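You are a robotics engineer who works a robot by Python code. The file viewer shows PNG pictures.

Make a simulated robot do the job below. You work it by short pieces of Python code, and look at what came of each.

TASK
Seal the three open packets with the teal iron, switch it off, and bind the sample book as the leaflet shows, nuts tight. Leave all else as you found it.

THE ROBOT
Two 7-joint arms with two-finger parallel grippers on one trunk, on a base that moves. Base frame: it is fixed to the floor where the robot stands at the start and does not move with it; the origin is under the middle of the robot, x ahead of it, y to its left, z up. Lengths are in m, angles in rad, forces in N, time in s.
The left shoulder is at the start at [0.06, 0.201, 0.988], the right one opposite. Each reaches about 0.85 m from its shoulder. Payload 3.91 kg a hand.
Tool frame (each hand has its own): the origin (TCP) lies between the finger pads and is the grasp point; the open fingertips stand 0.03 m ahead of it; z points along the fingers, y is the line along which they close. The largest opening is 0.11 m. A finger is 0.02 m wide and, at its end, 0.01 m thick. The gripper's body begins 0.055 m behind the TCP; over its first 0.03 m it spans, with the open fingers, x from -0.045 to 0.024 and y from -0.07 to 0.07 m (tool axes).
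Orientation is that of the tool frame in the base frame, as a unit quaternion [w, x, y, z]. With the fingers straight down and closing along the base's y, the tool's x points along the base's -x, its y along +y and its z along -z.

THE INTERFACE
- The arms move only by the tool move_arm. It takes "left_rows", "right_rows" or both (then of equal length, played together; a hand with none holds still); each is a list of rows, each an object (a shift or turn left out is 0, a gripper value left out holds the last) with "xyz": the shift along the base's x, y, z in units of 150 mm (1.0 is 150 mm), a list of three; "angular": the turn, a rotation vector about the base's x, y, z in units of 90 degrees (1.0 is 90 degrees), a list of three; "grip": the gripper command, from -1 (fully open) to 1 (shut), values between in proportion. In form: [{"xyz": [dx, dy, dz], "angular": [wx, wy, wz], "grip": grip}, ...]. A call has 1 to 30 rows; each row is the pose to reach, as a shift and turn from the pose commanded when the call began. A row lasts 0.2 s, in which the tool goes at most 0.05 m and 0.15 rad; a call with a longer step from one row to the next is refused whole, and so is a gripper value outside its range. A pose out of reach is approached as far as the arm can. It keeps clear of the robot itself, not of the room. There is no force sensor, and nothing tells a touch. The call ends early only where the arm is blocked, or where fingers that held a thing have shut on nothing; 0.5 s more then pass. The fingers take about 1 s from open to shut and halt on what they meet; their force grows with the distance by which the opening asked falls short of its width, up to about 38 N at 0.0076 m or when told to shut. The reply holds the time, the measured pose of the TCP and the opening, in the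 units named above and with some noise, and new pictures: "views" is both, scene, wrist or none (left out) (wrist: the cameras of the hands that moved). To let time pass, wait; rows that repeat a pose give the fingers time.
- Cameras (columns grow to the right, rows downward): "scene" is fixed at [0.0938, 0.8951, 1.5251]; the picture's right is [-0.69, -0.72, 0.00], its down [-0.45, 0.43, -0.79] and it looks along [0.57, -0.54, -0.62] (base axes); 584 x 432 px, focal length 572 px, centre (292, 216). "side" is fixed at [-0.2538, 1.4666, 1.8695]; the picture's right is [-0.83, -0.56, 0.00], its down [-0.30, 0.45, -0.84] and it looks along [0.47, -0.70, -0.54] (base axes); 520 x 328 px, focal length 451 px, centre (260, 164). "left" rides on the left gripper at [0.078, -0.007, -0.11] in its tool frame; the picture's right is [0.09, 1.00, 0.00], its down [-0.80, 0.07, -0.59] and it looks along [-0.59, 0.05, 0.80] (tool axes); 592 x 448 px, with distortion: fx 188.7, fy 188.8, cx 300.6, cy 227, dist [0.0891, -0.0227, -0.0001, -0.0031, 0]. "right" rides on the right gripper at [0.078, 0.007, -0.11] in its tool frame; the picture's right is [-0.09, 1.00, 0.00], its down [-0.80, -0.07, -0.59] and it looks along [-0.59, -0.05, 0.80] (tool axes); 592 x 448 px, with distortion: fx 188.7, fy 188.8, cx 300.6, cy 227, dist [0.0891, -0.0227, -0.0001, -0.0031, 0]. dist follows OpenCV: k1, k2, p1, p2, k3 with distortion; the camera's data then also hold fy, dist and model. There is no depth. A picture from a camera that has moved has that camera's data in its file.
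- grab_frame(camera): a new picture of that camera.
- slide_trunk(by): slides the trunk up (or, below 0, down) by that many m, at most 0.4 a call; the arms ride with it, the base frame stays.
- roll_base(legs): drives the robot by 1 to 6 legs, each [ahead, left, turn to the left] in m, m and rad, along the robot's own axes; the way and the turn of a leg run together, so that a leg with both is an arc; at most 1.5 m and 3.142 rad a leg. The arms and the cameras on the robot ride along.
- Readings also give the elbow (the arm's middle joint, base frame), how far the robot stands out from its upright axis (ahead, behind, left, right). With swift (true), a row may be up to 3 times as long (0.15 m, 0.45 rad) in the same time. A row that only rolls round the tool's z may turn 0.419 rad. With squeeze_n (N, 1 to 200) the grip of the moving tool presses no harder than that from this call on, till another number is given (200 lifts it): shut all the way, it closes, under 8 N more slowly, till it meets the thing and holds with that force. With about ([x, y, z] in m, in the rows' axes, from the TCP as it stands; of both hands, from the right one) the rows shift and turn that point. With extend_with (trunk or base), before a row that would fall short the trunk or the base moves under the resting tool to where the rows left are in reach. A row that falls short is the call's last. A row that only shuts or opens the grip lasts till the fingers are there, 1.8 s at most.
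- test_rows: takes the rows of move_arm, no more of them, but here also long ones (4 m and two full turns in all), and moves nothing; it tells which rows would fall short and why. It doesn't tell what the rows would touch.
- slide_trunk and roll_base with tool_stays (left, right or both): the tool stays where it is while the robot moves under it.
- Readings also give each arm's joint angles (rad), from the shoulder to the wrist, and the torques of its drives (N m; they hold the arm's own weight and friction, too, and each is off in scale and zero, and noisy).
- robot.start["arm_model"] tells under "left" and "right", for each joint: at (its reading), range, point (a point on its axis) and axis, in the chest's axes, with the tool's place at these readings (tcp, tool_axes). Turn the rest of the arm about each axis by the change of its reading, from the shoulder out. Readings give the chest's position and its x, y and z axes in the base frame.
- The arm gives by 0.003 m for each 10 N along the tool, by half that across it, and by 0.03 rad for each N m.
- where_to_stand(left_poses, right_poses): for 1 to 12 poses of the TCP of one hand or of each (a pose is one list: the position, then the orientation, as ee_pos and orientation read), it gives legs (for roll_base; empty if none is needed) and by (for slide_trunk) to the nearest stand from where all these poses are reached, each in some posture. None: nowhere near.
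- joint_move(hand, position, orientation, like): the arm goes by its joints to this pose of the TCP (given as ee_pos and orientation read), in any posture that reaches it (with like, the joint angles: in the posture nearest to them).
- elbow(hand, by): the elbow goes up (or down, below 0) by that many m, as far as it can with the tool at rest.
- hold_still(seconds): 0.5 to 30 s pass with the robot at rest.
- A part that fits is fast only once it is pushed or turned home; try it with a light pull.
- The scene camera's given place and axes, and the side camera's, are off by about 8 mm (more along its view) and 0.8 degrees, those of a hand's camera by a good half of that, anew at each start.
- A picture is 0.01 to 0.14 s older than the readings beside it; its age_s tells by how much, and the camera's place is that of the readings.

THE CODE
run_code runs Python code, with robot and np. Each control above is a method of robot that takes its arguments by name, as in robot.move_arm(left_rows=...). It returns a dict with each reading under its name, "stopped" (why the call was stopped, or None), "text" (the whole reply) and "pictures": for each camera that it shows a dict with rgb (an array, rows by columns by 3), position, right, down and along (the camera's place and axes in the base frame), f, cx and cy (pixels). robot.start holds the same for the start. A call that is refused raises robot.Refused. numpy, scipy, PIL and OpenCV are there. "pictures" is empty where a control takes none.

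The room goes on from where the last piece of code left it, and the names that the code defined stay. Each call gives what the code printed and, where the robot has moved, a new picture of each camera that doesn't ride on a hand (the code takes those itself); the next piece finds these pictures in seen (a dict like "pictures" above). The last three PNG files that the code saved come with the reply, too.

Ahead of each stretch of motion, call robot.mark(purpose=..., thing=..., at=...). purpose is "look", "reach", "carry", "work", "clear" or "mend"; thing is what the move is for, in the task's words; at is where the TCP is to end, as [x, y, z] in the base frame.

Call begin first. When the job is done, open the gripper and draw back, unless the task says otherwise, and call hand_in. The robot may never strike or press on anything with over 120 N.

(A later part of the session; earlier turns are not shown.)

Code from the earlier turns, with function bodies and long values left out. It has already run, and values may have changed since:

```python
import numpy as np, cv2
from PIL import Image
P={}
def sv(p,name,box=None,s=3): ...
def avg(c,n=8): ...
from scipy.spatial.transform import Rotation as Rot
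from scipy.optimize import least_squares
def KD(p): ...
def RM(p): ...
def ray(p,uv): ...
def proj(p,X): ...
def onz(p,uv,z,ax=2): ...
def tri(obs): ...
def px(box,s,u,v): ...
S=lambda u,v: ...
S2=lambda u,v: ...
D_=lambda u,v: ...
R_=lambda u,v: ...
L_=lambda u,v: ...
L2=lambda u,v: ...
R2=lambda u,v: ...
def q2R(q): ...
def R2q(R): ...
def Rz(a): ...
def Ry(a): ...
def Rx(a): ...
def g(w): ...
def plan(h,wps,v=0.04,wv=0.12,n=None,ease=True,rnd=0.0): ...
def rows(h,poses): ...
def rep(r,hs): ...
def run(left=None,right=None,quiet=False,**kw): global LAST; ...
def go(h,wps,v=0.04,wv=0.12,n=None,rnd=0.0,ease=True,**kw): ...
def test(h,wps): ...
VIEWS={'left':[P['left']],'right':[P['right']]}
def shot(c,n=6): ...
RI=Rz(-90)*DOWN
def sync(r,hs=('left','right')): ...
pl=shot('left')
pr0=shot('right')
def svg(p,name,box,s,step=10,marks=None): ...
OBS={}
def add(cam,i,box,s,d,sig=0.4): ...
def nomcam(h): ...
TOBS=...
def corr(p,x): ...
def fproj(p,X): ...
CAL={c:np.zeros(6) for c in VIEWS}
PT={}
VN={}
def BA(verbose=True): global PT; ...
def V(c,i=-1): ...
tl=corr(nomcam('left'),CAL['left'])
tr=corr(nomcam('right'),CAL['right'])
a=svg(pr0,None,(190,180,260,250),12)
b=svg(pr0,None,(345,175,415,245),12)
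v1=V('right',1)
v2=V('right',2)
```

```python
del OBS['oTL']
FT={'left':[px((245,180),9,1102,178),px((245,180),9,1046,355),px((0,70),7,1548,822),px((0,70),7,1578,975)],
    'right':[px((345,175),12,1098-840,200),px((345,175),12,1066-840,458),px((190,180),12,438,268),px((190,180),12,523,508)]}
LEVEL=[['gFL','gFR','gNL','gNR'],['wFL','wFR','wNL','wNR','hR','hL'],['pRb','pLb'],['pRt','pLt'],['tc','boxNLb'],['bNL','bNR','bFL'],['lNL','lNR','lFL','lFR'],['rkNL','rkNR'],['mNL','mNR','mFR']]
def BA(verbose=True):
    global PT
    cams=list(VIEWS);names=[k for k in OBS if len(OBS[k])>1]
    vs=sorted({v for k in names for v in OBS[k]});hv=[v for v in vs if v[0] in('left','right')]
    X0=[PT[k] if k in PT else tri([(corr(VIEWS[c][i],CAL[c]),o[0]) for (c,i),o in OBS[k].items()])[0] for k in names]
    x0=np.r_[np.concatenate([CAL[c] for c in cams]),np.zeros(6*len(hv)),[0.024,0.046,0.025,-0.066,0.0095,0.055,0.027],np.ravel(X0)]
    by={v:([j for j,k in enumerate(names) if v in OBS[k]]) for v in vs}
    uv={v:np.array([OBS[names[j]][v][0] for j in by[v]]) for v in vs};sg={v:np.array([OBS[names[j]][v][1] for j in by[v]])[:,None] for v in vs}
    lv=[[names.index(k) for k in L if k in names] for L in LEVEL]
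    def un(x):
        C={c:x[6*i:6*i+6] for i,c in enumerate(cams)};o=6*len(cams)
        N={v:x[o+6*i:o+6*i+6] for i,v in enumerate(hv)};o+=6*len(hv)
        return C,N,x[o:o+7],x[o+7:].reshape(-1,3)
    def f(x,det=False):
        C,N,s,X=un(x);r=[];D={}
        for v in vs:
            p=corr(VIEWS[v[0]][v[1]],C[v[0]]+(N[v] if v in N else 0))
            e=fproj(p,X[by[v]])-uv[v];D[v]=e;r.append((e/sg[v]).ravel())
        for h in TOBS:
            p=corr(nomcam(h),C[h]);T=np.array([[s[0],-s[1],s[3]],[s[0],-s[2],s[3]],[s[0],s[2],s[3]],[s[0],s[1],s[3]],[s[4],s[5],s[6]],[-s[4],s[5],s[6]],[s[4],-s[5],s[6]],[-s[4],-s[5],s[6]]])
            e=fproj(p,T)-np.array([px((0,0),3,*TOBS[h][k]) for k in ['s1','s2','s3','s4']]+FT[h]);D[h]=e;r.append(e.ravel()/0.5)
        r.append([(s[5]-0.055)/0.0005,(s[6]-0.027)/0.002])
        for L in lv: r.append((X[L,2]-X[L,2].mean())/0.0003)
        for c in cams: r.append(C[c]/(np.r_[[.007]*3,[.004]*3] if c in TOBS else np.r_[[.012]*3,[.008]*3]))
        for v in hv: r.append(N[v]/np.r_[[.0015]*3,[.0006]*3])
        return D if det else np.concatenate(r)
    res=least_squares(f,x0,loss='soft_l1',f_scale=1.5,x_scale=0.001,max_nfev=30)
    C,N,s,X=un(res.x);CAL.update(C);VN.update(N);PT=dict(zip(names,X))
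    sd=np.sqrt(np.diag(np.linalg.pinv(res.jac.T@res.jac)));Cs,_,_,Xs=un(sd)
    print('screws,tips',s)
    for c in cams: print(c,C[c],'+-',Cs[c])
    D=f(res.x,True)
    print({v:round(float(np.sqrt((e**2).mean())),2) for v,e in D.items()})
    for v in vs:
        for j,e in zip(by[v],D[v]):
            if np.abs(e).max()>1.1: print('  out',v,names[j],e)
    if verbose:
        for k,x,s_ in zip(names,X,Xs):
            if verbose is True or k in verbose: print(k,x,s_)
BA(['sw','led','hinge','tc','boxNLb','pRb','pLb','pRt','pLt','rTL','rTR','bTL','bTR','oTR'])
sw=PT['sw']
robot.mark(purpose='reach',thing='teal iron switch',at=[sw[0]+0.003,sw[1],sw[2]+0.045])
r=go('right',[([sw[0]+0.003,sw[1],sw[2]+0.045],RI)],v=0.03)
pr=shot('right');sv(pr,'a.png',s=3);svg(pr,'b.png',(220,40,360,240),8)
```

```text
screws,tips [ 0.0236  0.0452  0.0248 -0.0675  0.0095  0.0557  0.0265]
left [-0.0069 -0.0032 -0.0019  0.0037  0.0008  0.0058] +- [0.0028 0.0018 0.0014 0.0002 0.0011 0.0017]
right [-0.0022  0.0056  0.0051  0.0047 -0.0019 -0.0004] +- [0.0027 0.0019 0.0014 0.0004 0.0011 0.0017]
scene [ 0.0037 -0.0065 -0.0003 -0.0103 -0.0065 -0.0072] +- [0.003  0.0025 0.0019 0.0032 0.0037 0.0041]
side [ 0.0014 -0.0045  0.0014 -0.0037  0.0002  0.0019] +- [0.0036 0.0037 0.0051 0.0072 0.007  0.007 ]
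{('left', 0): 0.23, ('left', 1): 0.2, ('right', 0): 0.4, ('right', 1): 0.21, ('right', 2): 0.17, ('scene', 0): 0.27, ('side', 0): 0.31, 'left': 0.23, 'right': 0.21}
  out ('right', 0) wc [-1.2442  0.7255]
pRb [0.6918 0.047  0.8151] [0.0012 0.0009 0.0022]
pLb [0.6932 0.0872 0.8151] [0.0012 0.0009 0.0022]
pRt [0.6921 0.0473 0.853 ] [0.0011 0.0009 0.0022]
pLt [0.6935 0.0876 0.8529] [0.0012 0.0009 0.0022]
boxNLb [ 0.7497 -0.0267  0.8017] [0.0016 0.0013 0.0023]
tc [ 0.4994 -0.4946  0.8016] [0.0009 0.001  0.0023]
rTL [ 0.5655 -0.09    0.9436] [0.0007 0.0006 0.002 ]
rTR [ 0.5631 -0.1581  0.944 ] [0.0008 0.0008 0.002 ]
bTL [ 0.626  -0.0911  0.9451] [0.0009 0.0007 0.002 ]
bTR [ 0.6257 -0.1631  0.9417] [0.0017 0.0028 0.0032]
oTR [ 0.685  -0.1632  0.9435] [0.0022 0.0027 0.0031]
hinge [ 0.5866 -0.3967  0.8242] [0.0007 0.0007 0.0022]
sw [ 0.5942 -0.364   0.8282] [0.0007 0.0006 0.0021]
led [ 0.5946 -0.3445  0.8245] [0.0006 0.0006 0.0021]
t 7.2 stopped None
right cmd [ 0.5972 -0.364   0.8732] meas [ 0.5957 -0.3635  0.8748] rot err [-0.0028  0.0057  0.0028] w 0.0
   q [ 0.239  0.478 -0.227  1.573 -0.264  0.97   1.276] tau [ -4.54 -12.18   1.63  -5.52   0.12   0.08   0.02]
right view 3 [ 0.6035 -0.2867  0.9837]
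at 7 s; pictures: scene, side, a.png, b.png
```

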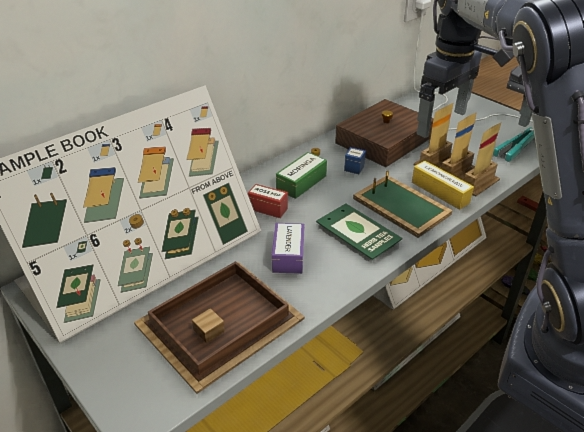

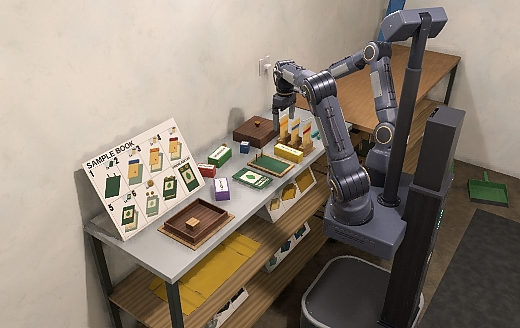

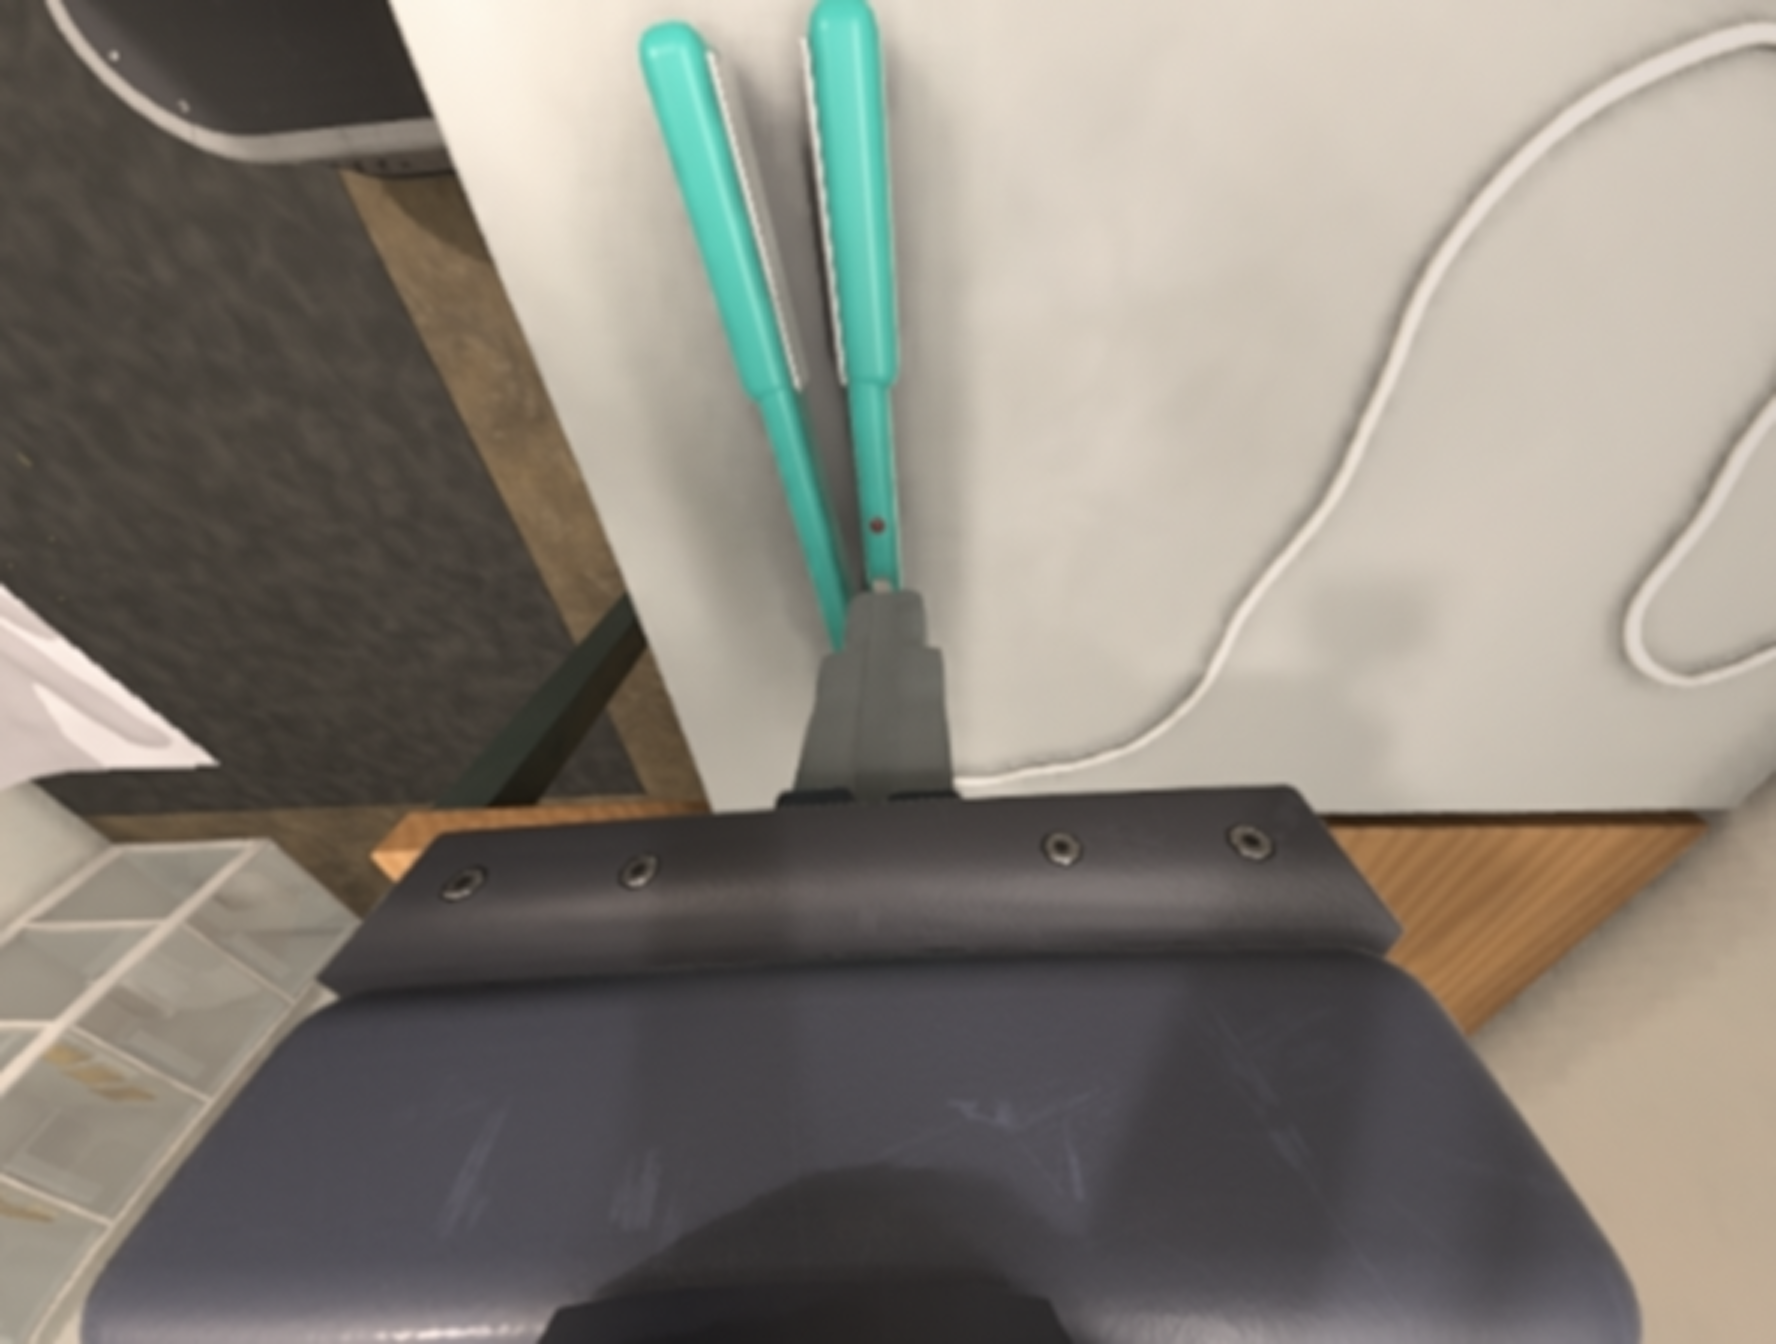

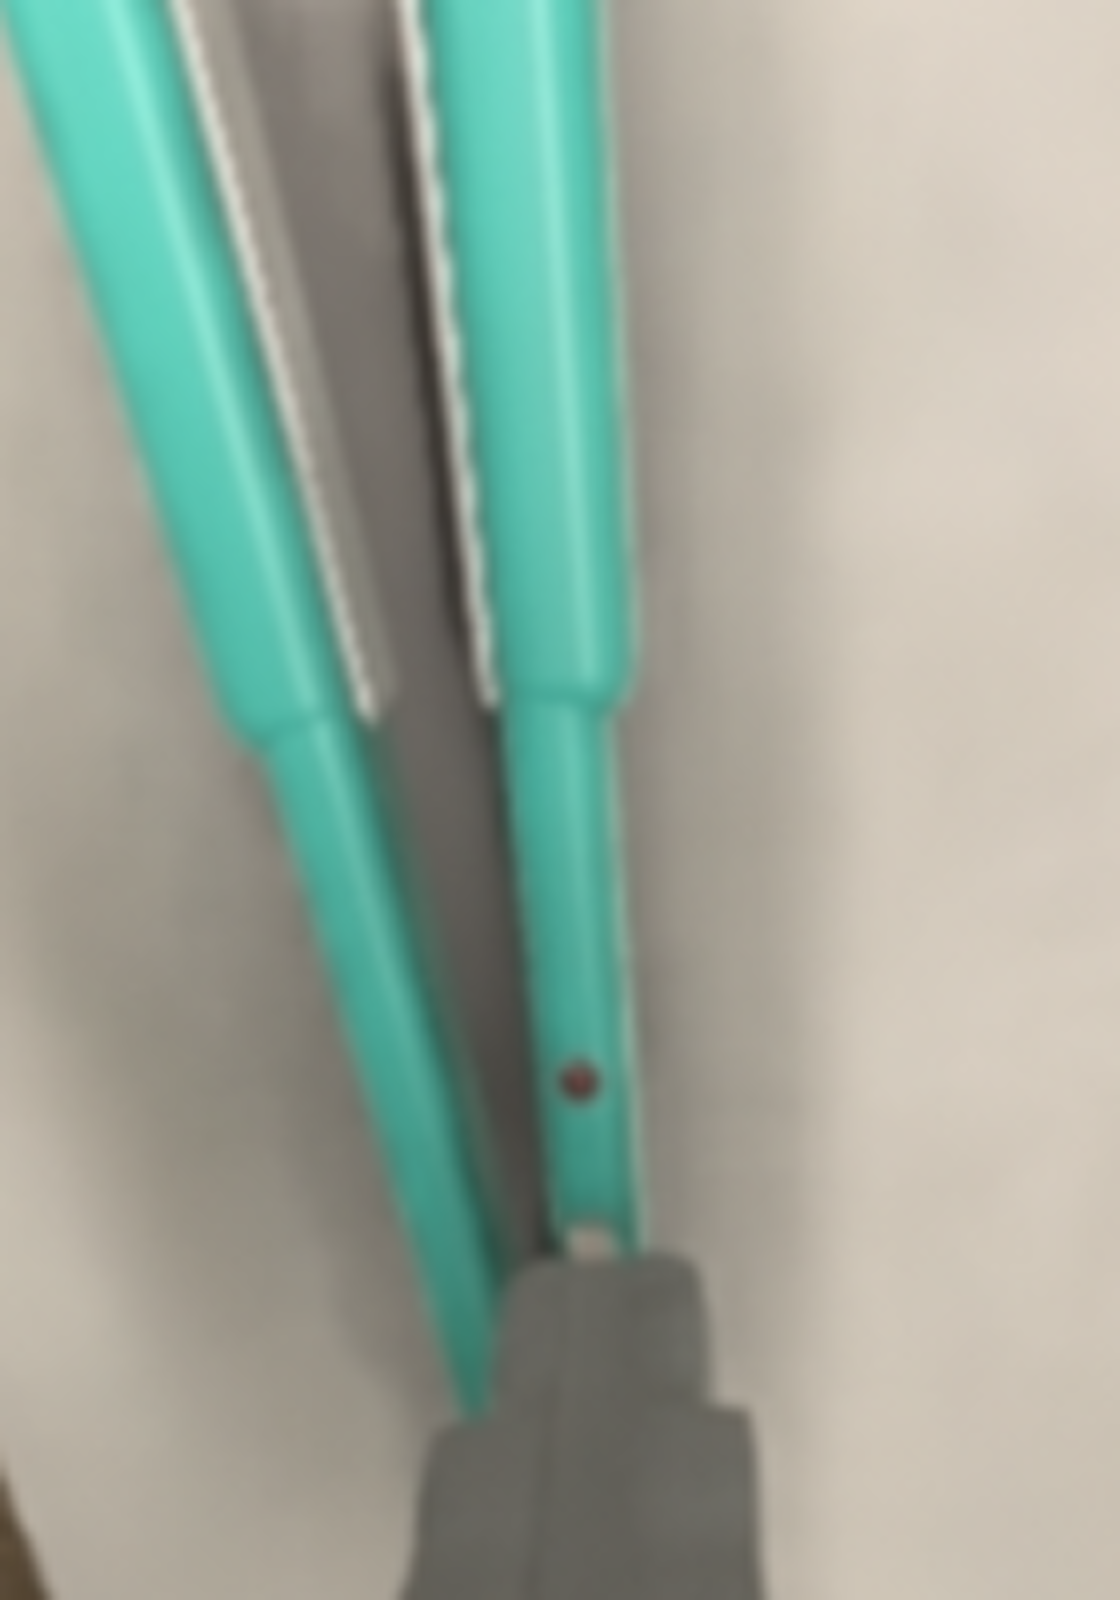

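```python
add('right',3,(220,40),8,dict(led=(578,1082),psN=(370,720),psF=(489,706)),0.3)
add('right',3,(0,0),3,dict(wc=(371,855),peN=(712,53),peF=(804,38)),0.6)
add('right',2,(230,40),9,dict(psF=(415,168),psN=(296,188)),0.4)
add('right',1,(260,190),14,dict(psF=(948,552),psN=(950,480),peF=(1355,522),peN=(1365,428)),0.6)
BA(['sw','led','hinge','psN','psF','peN','peF','tc'])
AM=robot.start['arm_model']
def FK(h,q,r):
    m=AM[h];T=np.eye(4);pts=[];axs=[]
    for i in range(7):
        a=np.array(m['axis'][i]);a=a/np.linalg.norm(a);p=np.array(m['point'][i])
        pts.append(T[:3,:3]@p+T[:3,3]);axs.append(T[:3,:3]@a)
        Rm=Rot.from_rotvec(a*(q[i]-m['at'][i])).as_matrix();A=np.eye(4);A[:3,:3]=Rm;A[:3,3]=p-Rm@p;T=T@A
    C=np.array(r['chest axes']).T;c=np.array(r['chest position'])
    tcp=C@(T[:3,:3]@m['tcp']+T[:3,3])+c;Rt=C@T[:3,:3]@np.array(m['tool_axes']).T
    pts=np.array(pts)@C.T+c;axs=np.array(axs)@C.T
    J=np.vstack([np.cross(axs,tcp-pts).T,axs.T]);return tcp,Rt,J,pts
def dF(h,r0,r1):
    J=FK(h,r1[h+'_joint angles'],r1)[2];dt=np.array(r1[h+'_joint torques'])-r0[h+'_joint torques']
    return np.linalg.lstsq(J[:3].T,dt,rcond=None)[0]
print(FK('right',r['right_joint angles'],r)[0],r['right_ee_pos'])
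r0=r;sw=PT['sw']
zc=sw[2]+0.0265
robot.mark(purpose='work',thing='teal iron switch',at=[0.5975,sw[1],zc-0.005])
r=go('right',[([0.5975,sw[1],zc-0.005],RI)],v=0.006)
print('F',dF('right',r0,r))
pr=shot('right',2);svg(pr,'b.png',(200,0,380,240),6)
```

```text
screws,tips [ 0.0237  0.0454  0.0249 -0.0678  0.0096  0.0559  0.0267]
left [-0.0072 -0.0029 -0.0019  0.0037  0.0009  0.0053] +- [0.0027 0.0017 0.0014 0.0002 0.0011 0.0016]
right [-0.0026  0.0058  0.0051  0.0047 -0.0018 -0.001 ] +- [0.0025 0.0018 0.0014 0.0004 0.0011 0.0017]
scene [ 0.0035 -0.007  -0.0001 -0.0105 -0.0065 -0.0072] +- [0.003  0.0025 0.0019 0.0032 0.0037 0.004 ]
side [ 0.0012 -0.0048  0.0015 -0.0037  0.0003  0.0018] +- [0.0036 0.0037 0.005  0.0073 0.007  0.007 ]
{('left', 0): 0.23, ('left', 1): 0.2, ('right', 0): 0.42, ('right', 1): 0.21, ('right', 2): 0.13, ('right', 3): 0.14, ('scene', 0): 0.27, ('side', 0): 0.31, 'left': 0.23, 'right': 0.22}
  out ('right', 0) wc [-1.2667  1.0547]
tc [ 0.4988 -0.4946  0.8022] [0.0008 0.001  0.0022]
hinge [ 0.5861 -0.3967  0.8248] [0.0006 0.0007 0.0021]
sw [ 0.5937 -0.364   0.8288] [0.0005 0.0006 0.0021]
led [ 0.594  -0.3444  0.8251] [0.0005 0.0006 0.002 ]
psN [ 0.5782 -0.3097  0.822 ] [0.0005 0.0006 0.0023]
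psF [ 0.5896 -0.3092  0.8227] [0.0005 0.0006 0.0023]
peN [ 0.5738 -0.2546  0.8222] [0.0007 0.0008 0.0025]
peF [ 0.591  -0.2536  0.8198] [0.0006 0.0008 0.0026]
[ 0.5859 -0.364   0.8781] [0.5957, -0.3635, 0.8748]
t 8.4 stopped None
right cmd [ 0.5975 -0.364   0.8503] meas [ 0.5953 -0.3637  0.8553] rot err [-0.0014  0.0014  0.0028] w 0.0
   q [ 0.251  0.511 -0.229  1.587 -0.262  0.92   1.274] tau [-3.33 -9.53  1.15 -3.81  0.09 -0.03 -0.06]
F [-0.2187 -0.3084 -6.6747]
right view 4 [ 0.6023 -0.2857  0.9648]
at 8 s; pictures: scene, side, b.png
```

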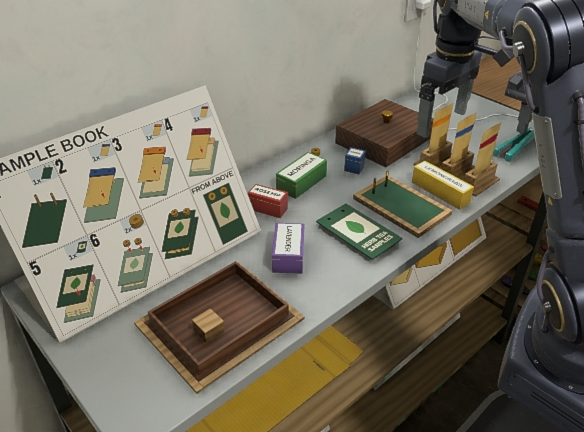

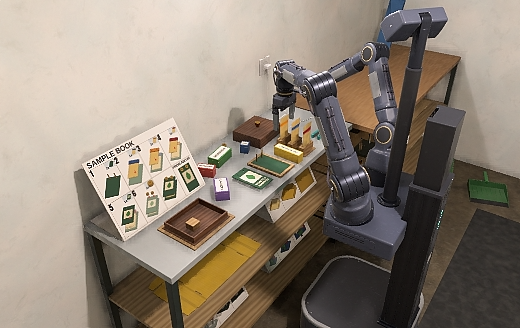

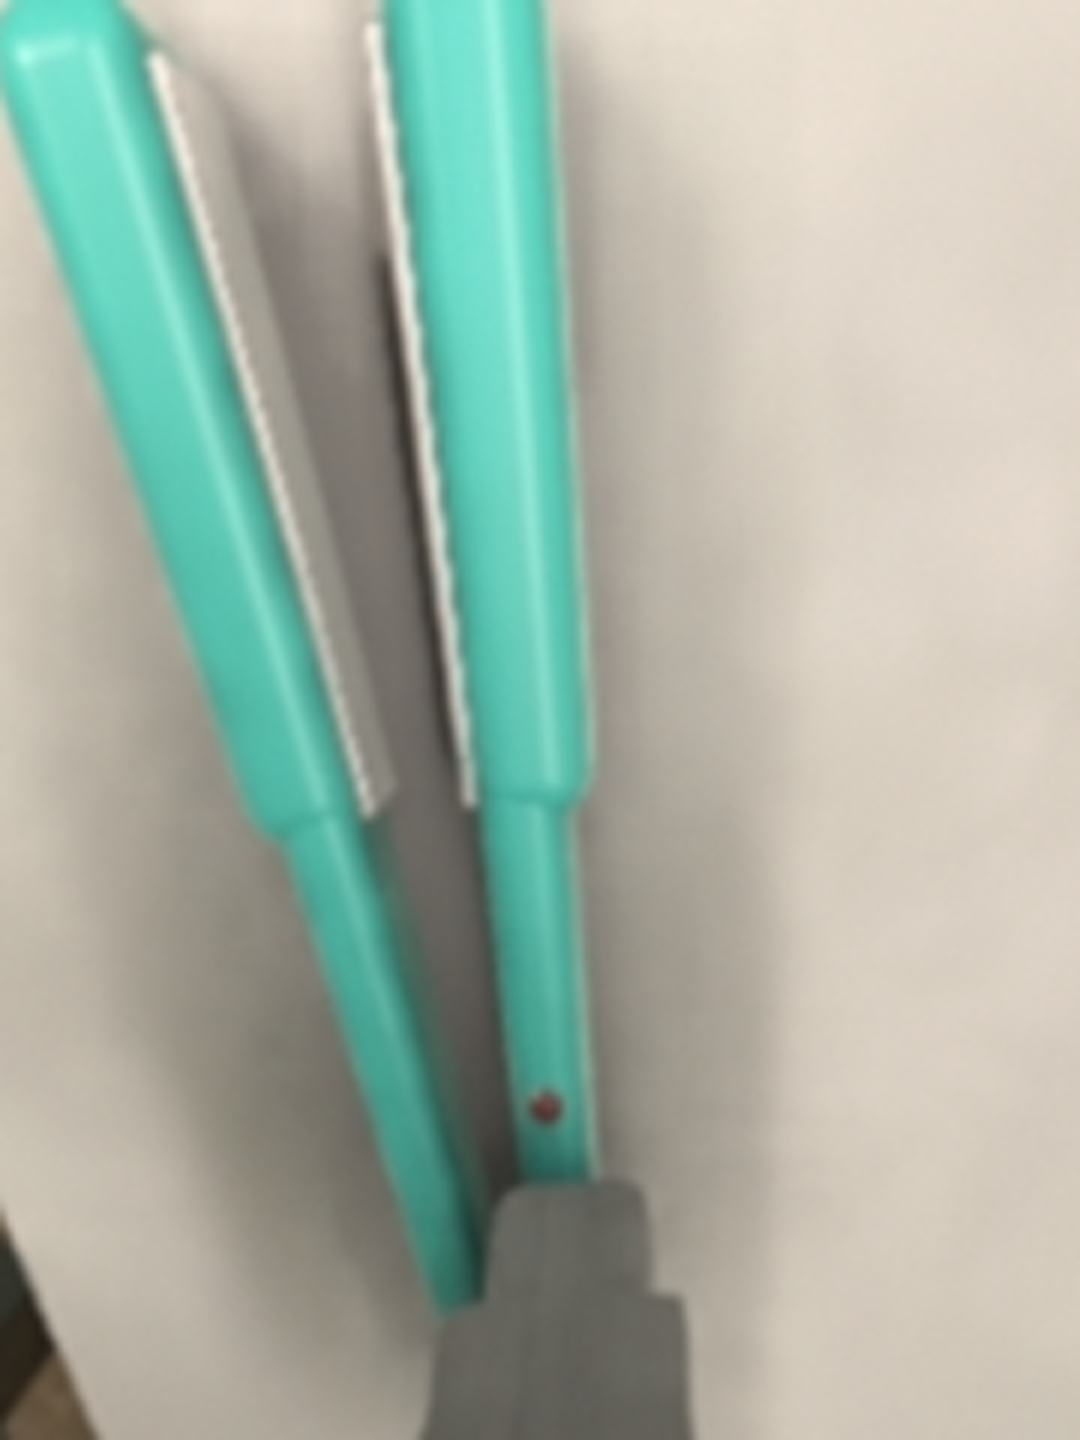

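```python
robot.mark(purpose='work',thing='teal iron switch',at=[0.5975,sw[1],zc-0.009])
r=go('right',[([0.5975,sw[1],zc-0.009],RI)],v=0.006)
print('F',dF('right',r0,r))
pr=shot('right',2);svg(pr,'b.png',(200,0,380,240),6)
```

```text
t 8.9 stopped None
right cmd [ 0.5975 -0.364   0.8463] meas [ 0.5952 -0.3636  0.8551] rot err [-0.0028 -0.      0.0028] w 0.0
   q [ 0.251  0.513 -0.23   1.587 -0.262  0.915  1.276] tau [-3.25 -4.4   0.91 -1.19  0.25 -0.29  0.06]
F [  1.6381   1.2736 -18.4252]
right view 5 [ 0.6034 -0.2863  0.9648]
at 9 s; pictures: scene, side, b.png
```

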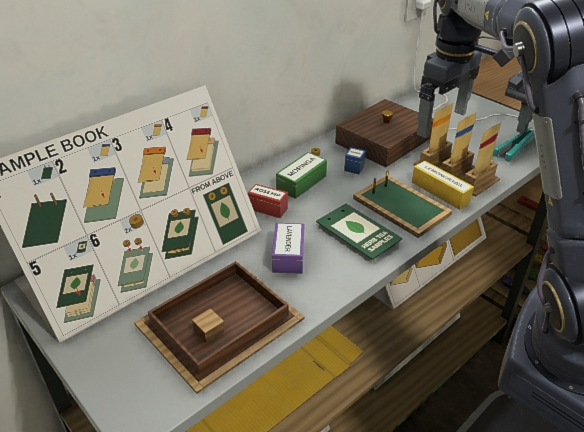

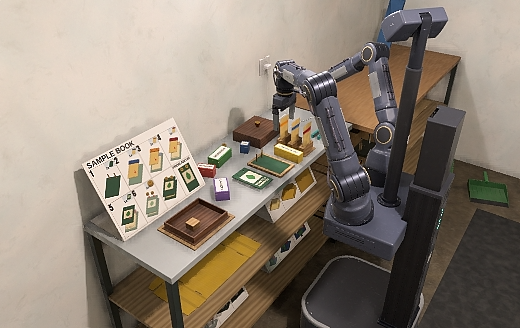

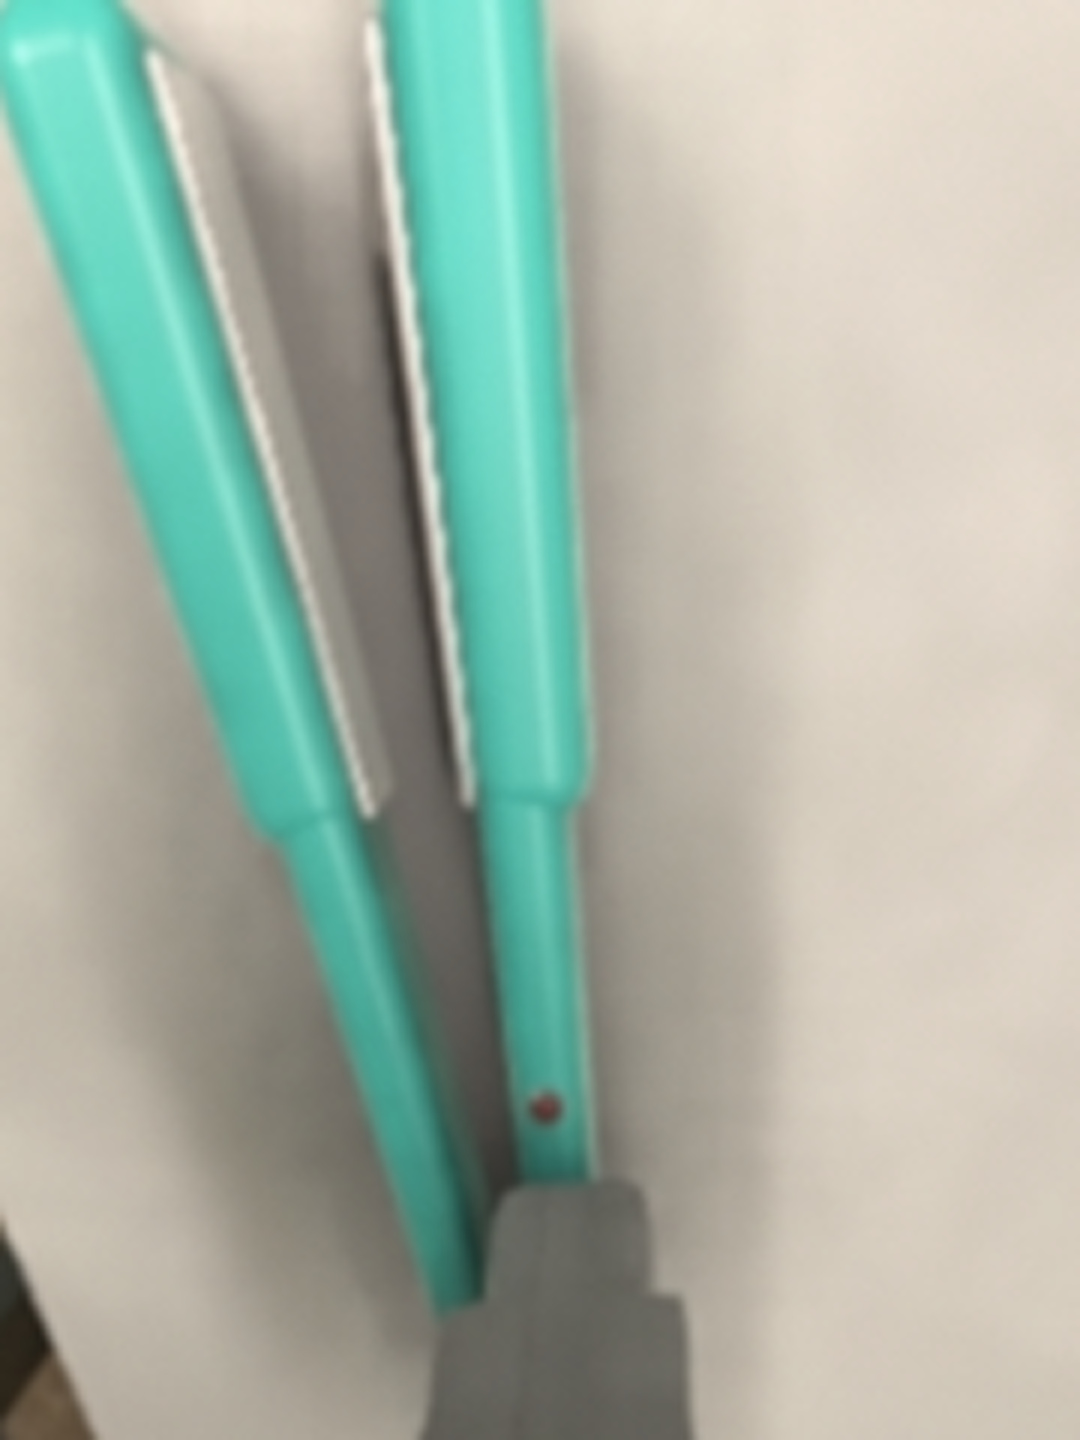

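```python
robot.mark(purpose='clear',thing='teal iron switch',at=[0.5965,sw[1],0.885])
r=go('right',[([0.5965,sw[1],0.885],RI)],v=0.02)
pr=shot('right',4);svg(pr,'b.png',(250,140,340,220),14)
```

```text
t 9.8 stopped None
right cmd [ 0.5965 -0.364   0.885 ] meas [ 0.5956 -0.3628  0.8868] rot err [-0.0014  0.0042  0.0028] w 0.0
   q [ 0.223  0.456 -0.232  1.567 -0.262  1.002  1.276] tau [ -4.57 -11.8    1.88  -5.64   0.09   0.13  -0.07]
right view 6 [ 0.6039 -0.2846  0.9963]
at 10 s; pictures: scene, side, b.png
```

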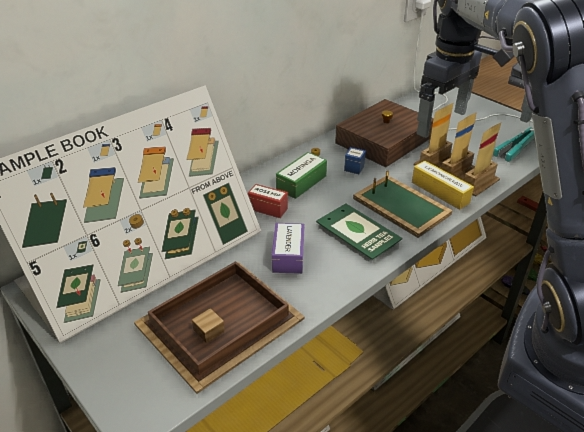

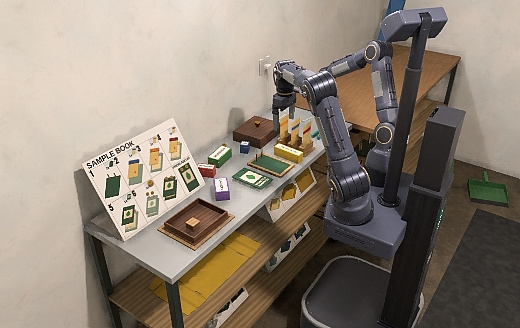

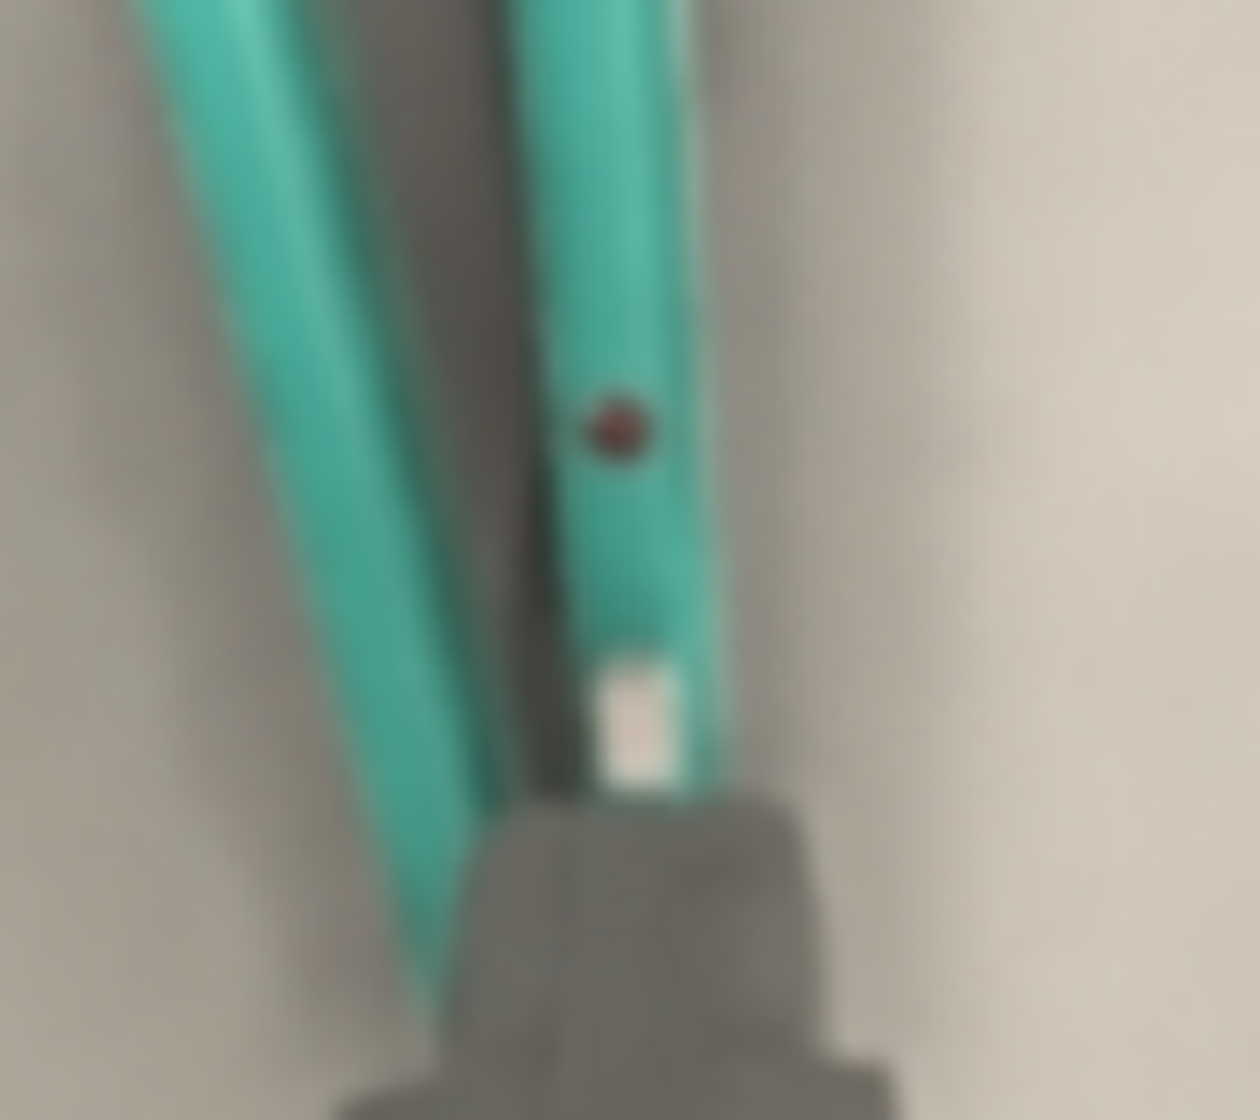

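```python
ps=avg('scene',8);pd=avg('side',8)
a=svg(P['scene'],None,(395,0,445,40),16);b=svg(P['side'],None,(245,48,285,80),20)
c=svg(ps,None,(395,0,445,40),16);d=svg(pd,None,(245,48,285,80),20)
Image.fromarray(np.vstack([np.hstack([a,b]),np.hstack([c,d])])).save('a.png')
a=svg(P['scene'],None,(505,118,545,148),20);b=svg(ps,None,(505,118,545,148),20)
pl2=avg('left',8)
c=svg(pl,None,(0,100,40,130),20);d=svg(pl2,None,(0,100,40,130),20)
Image.fromarray(np.vstack([np.hstack([a,b]),np.hstack([c,d])])).save('b.png')
v=V('right',6);print(onz(v,px((250,140),14,618,432),0.8251),onz(v,px((250,140),14,640,735),0.8288),PT['led'],PT['sw'])
svg(VIEWS['right'][1],'c.png',(280,220,320,245),36)
```

```text
[ 0.595  -0.3439  0.8251] [ 0.5945 -0.3637  0.8288] [ 0.594  -0.3444  0.8251] [ 0.5937 -0.364   0.8288]
at 10 s; pictures: a.png, b.png, c.png
```

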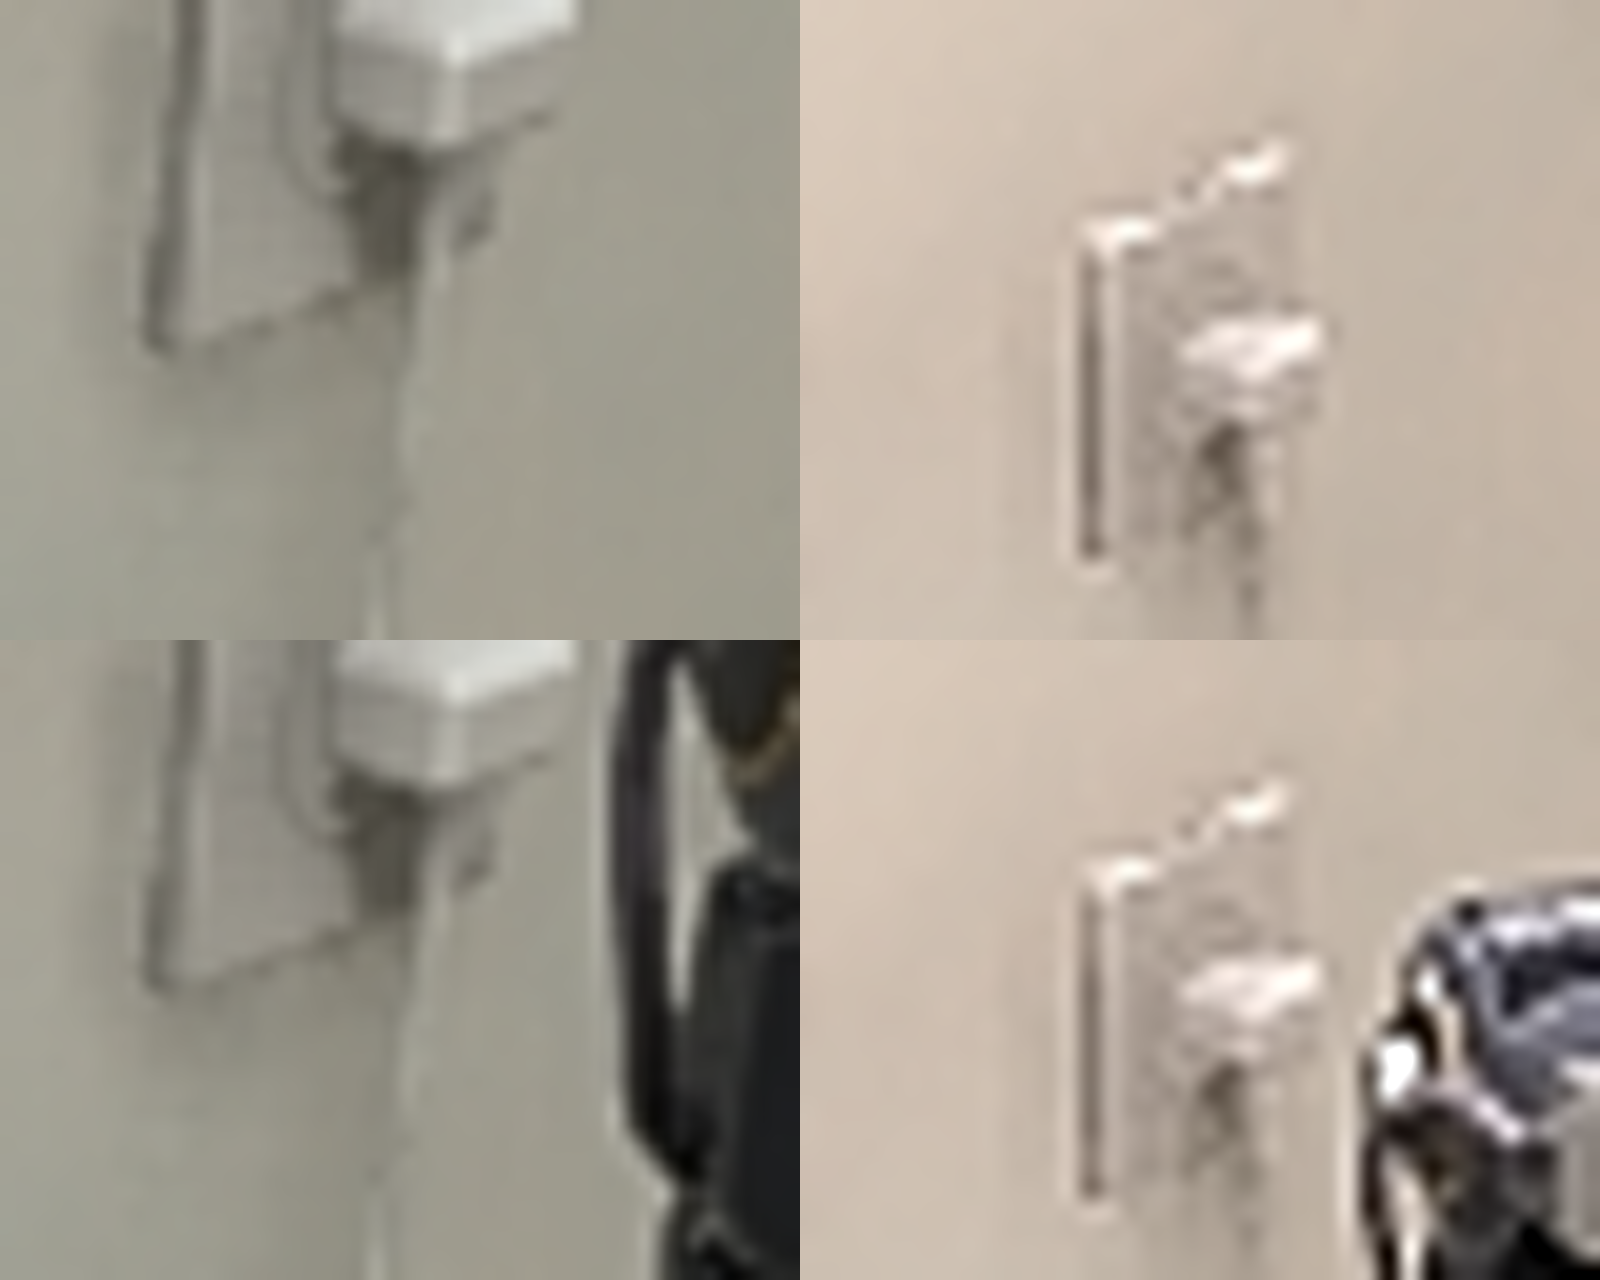

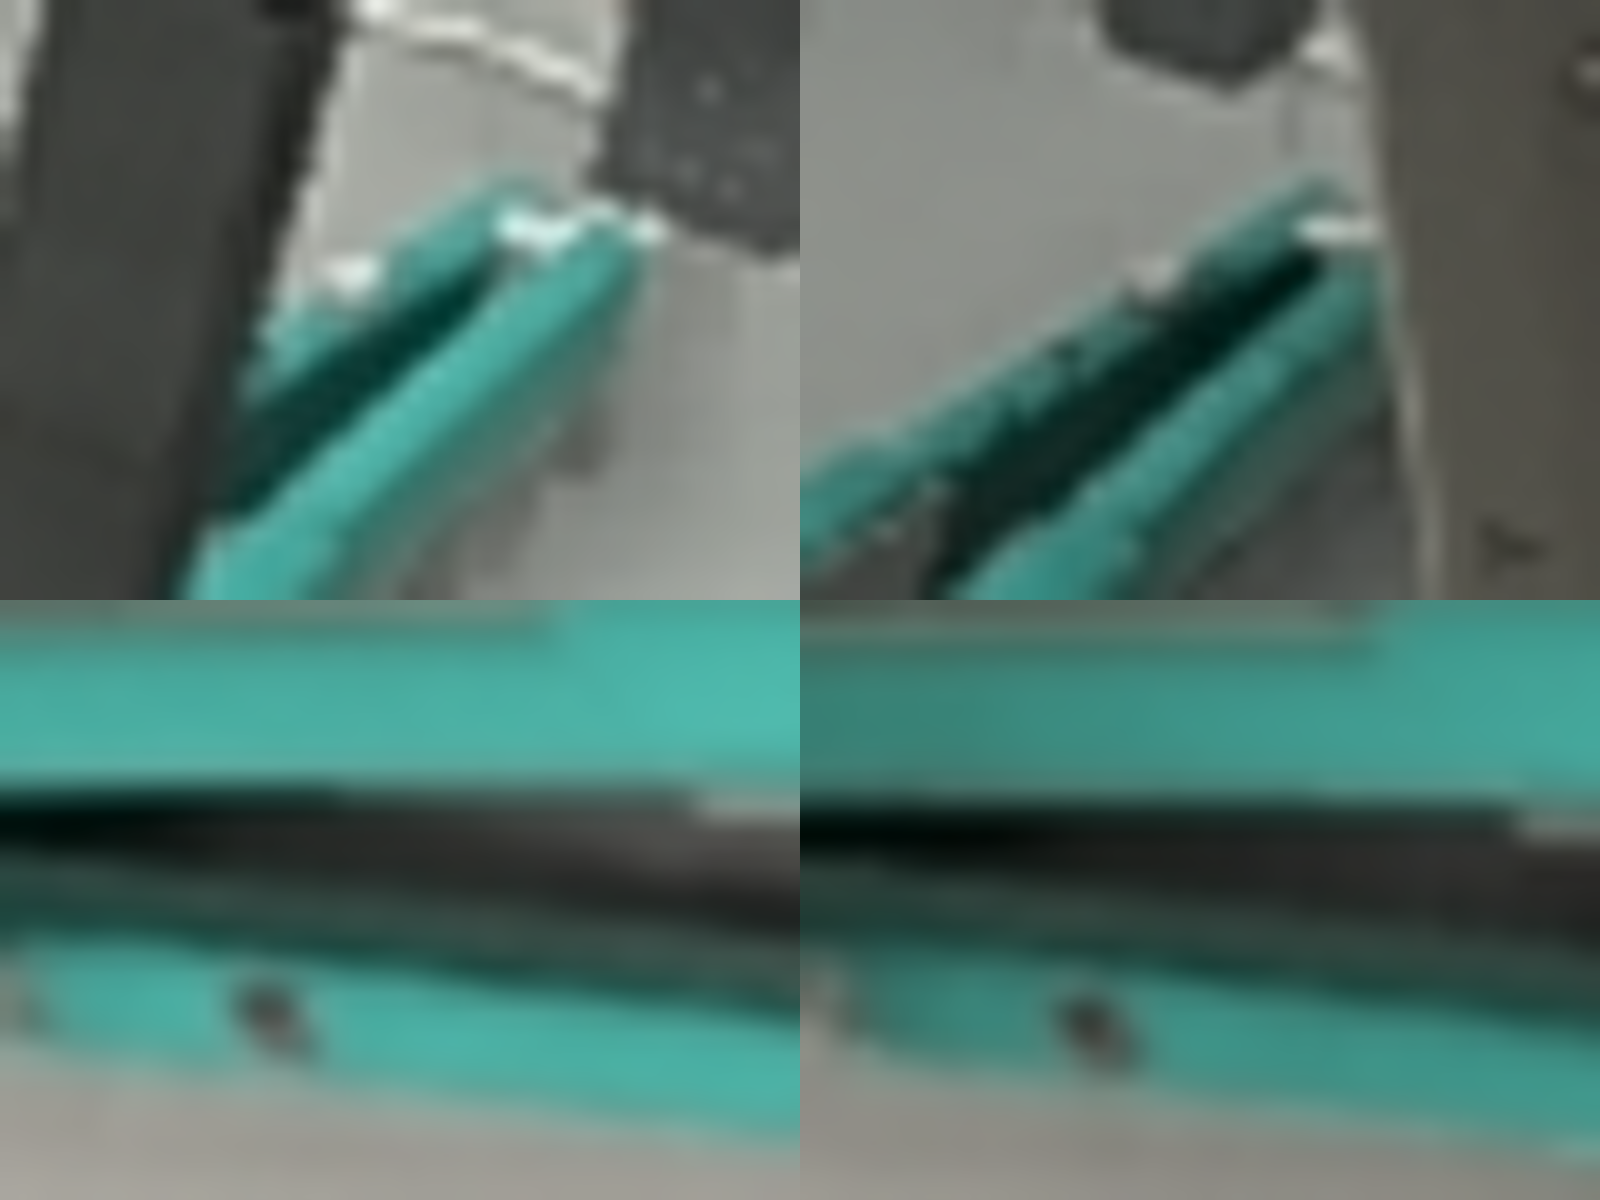

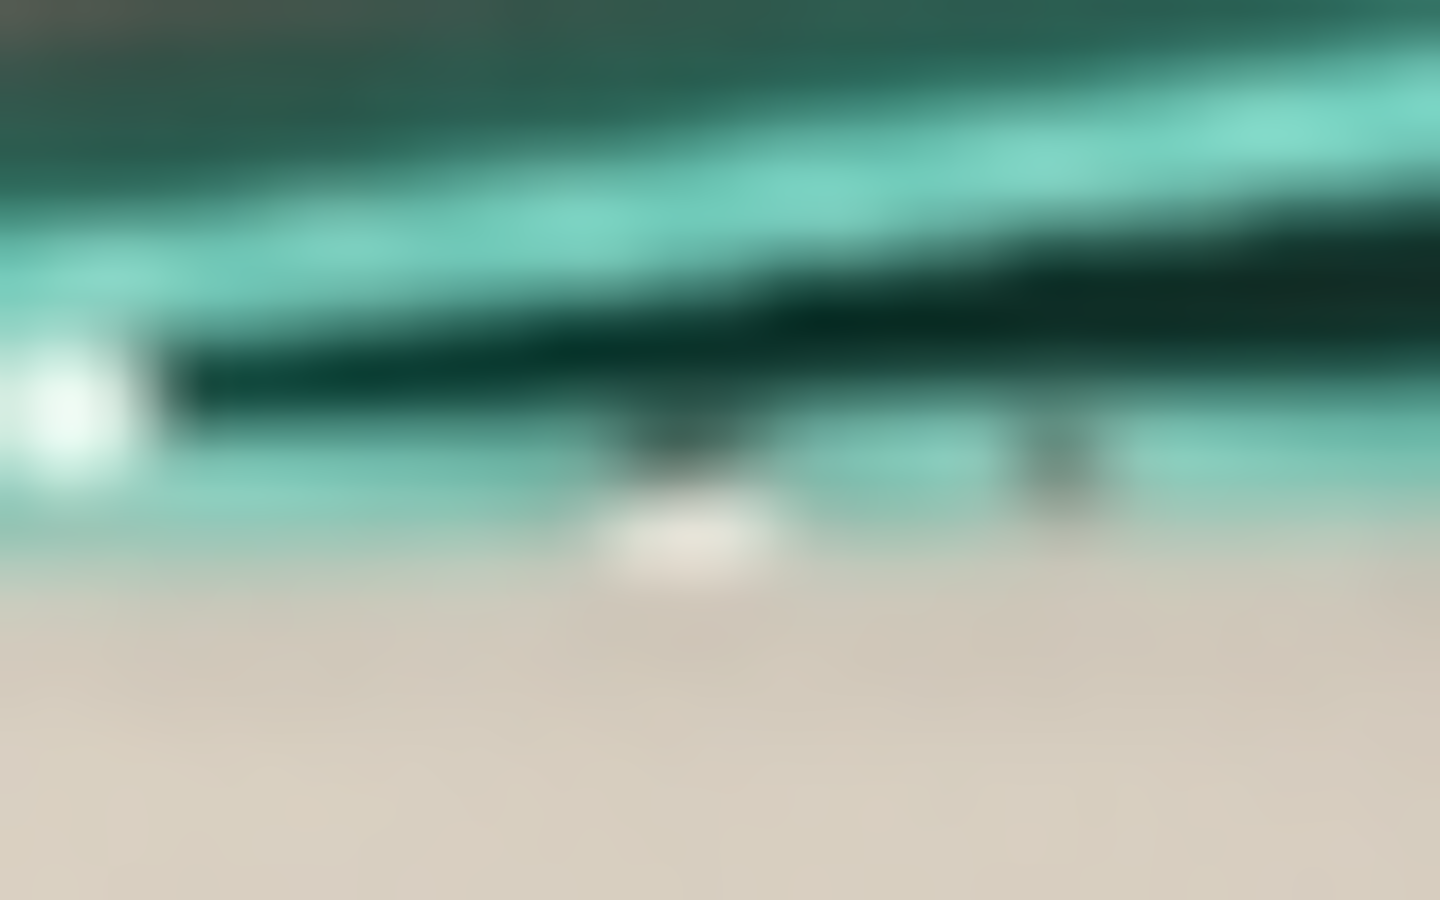

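```python
u=px((250,140),14,618,432).round().astype(int)
for t in [0.5,0.6,0.7]:
    r=robot.hold_still(seconds=t);p=avg('right',2);print(r['time'],p['rgb'][u[1],u[0]],r['right_ee_pos'],r['left_ee_pos'])
```

```text
10.3 [103  82  77] [0.5956, -0.3627, 0.8867] [0.583, 0.0489, 1.0408]
10.9 [103  82  76] [0.5956, -0.3627, 0.8866] [0.5829, 0.0489, 1.0408]
11.6 [105  85  79] [0.5956, -0.3627, 0.8866] [0.583, 0.0489, 1.0408]
at 12 s; pictures: scene, side
```

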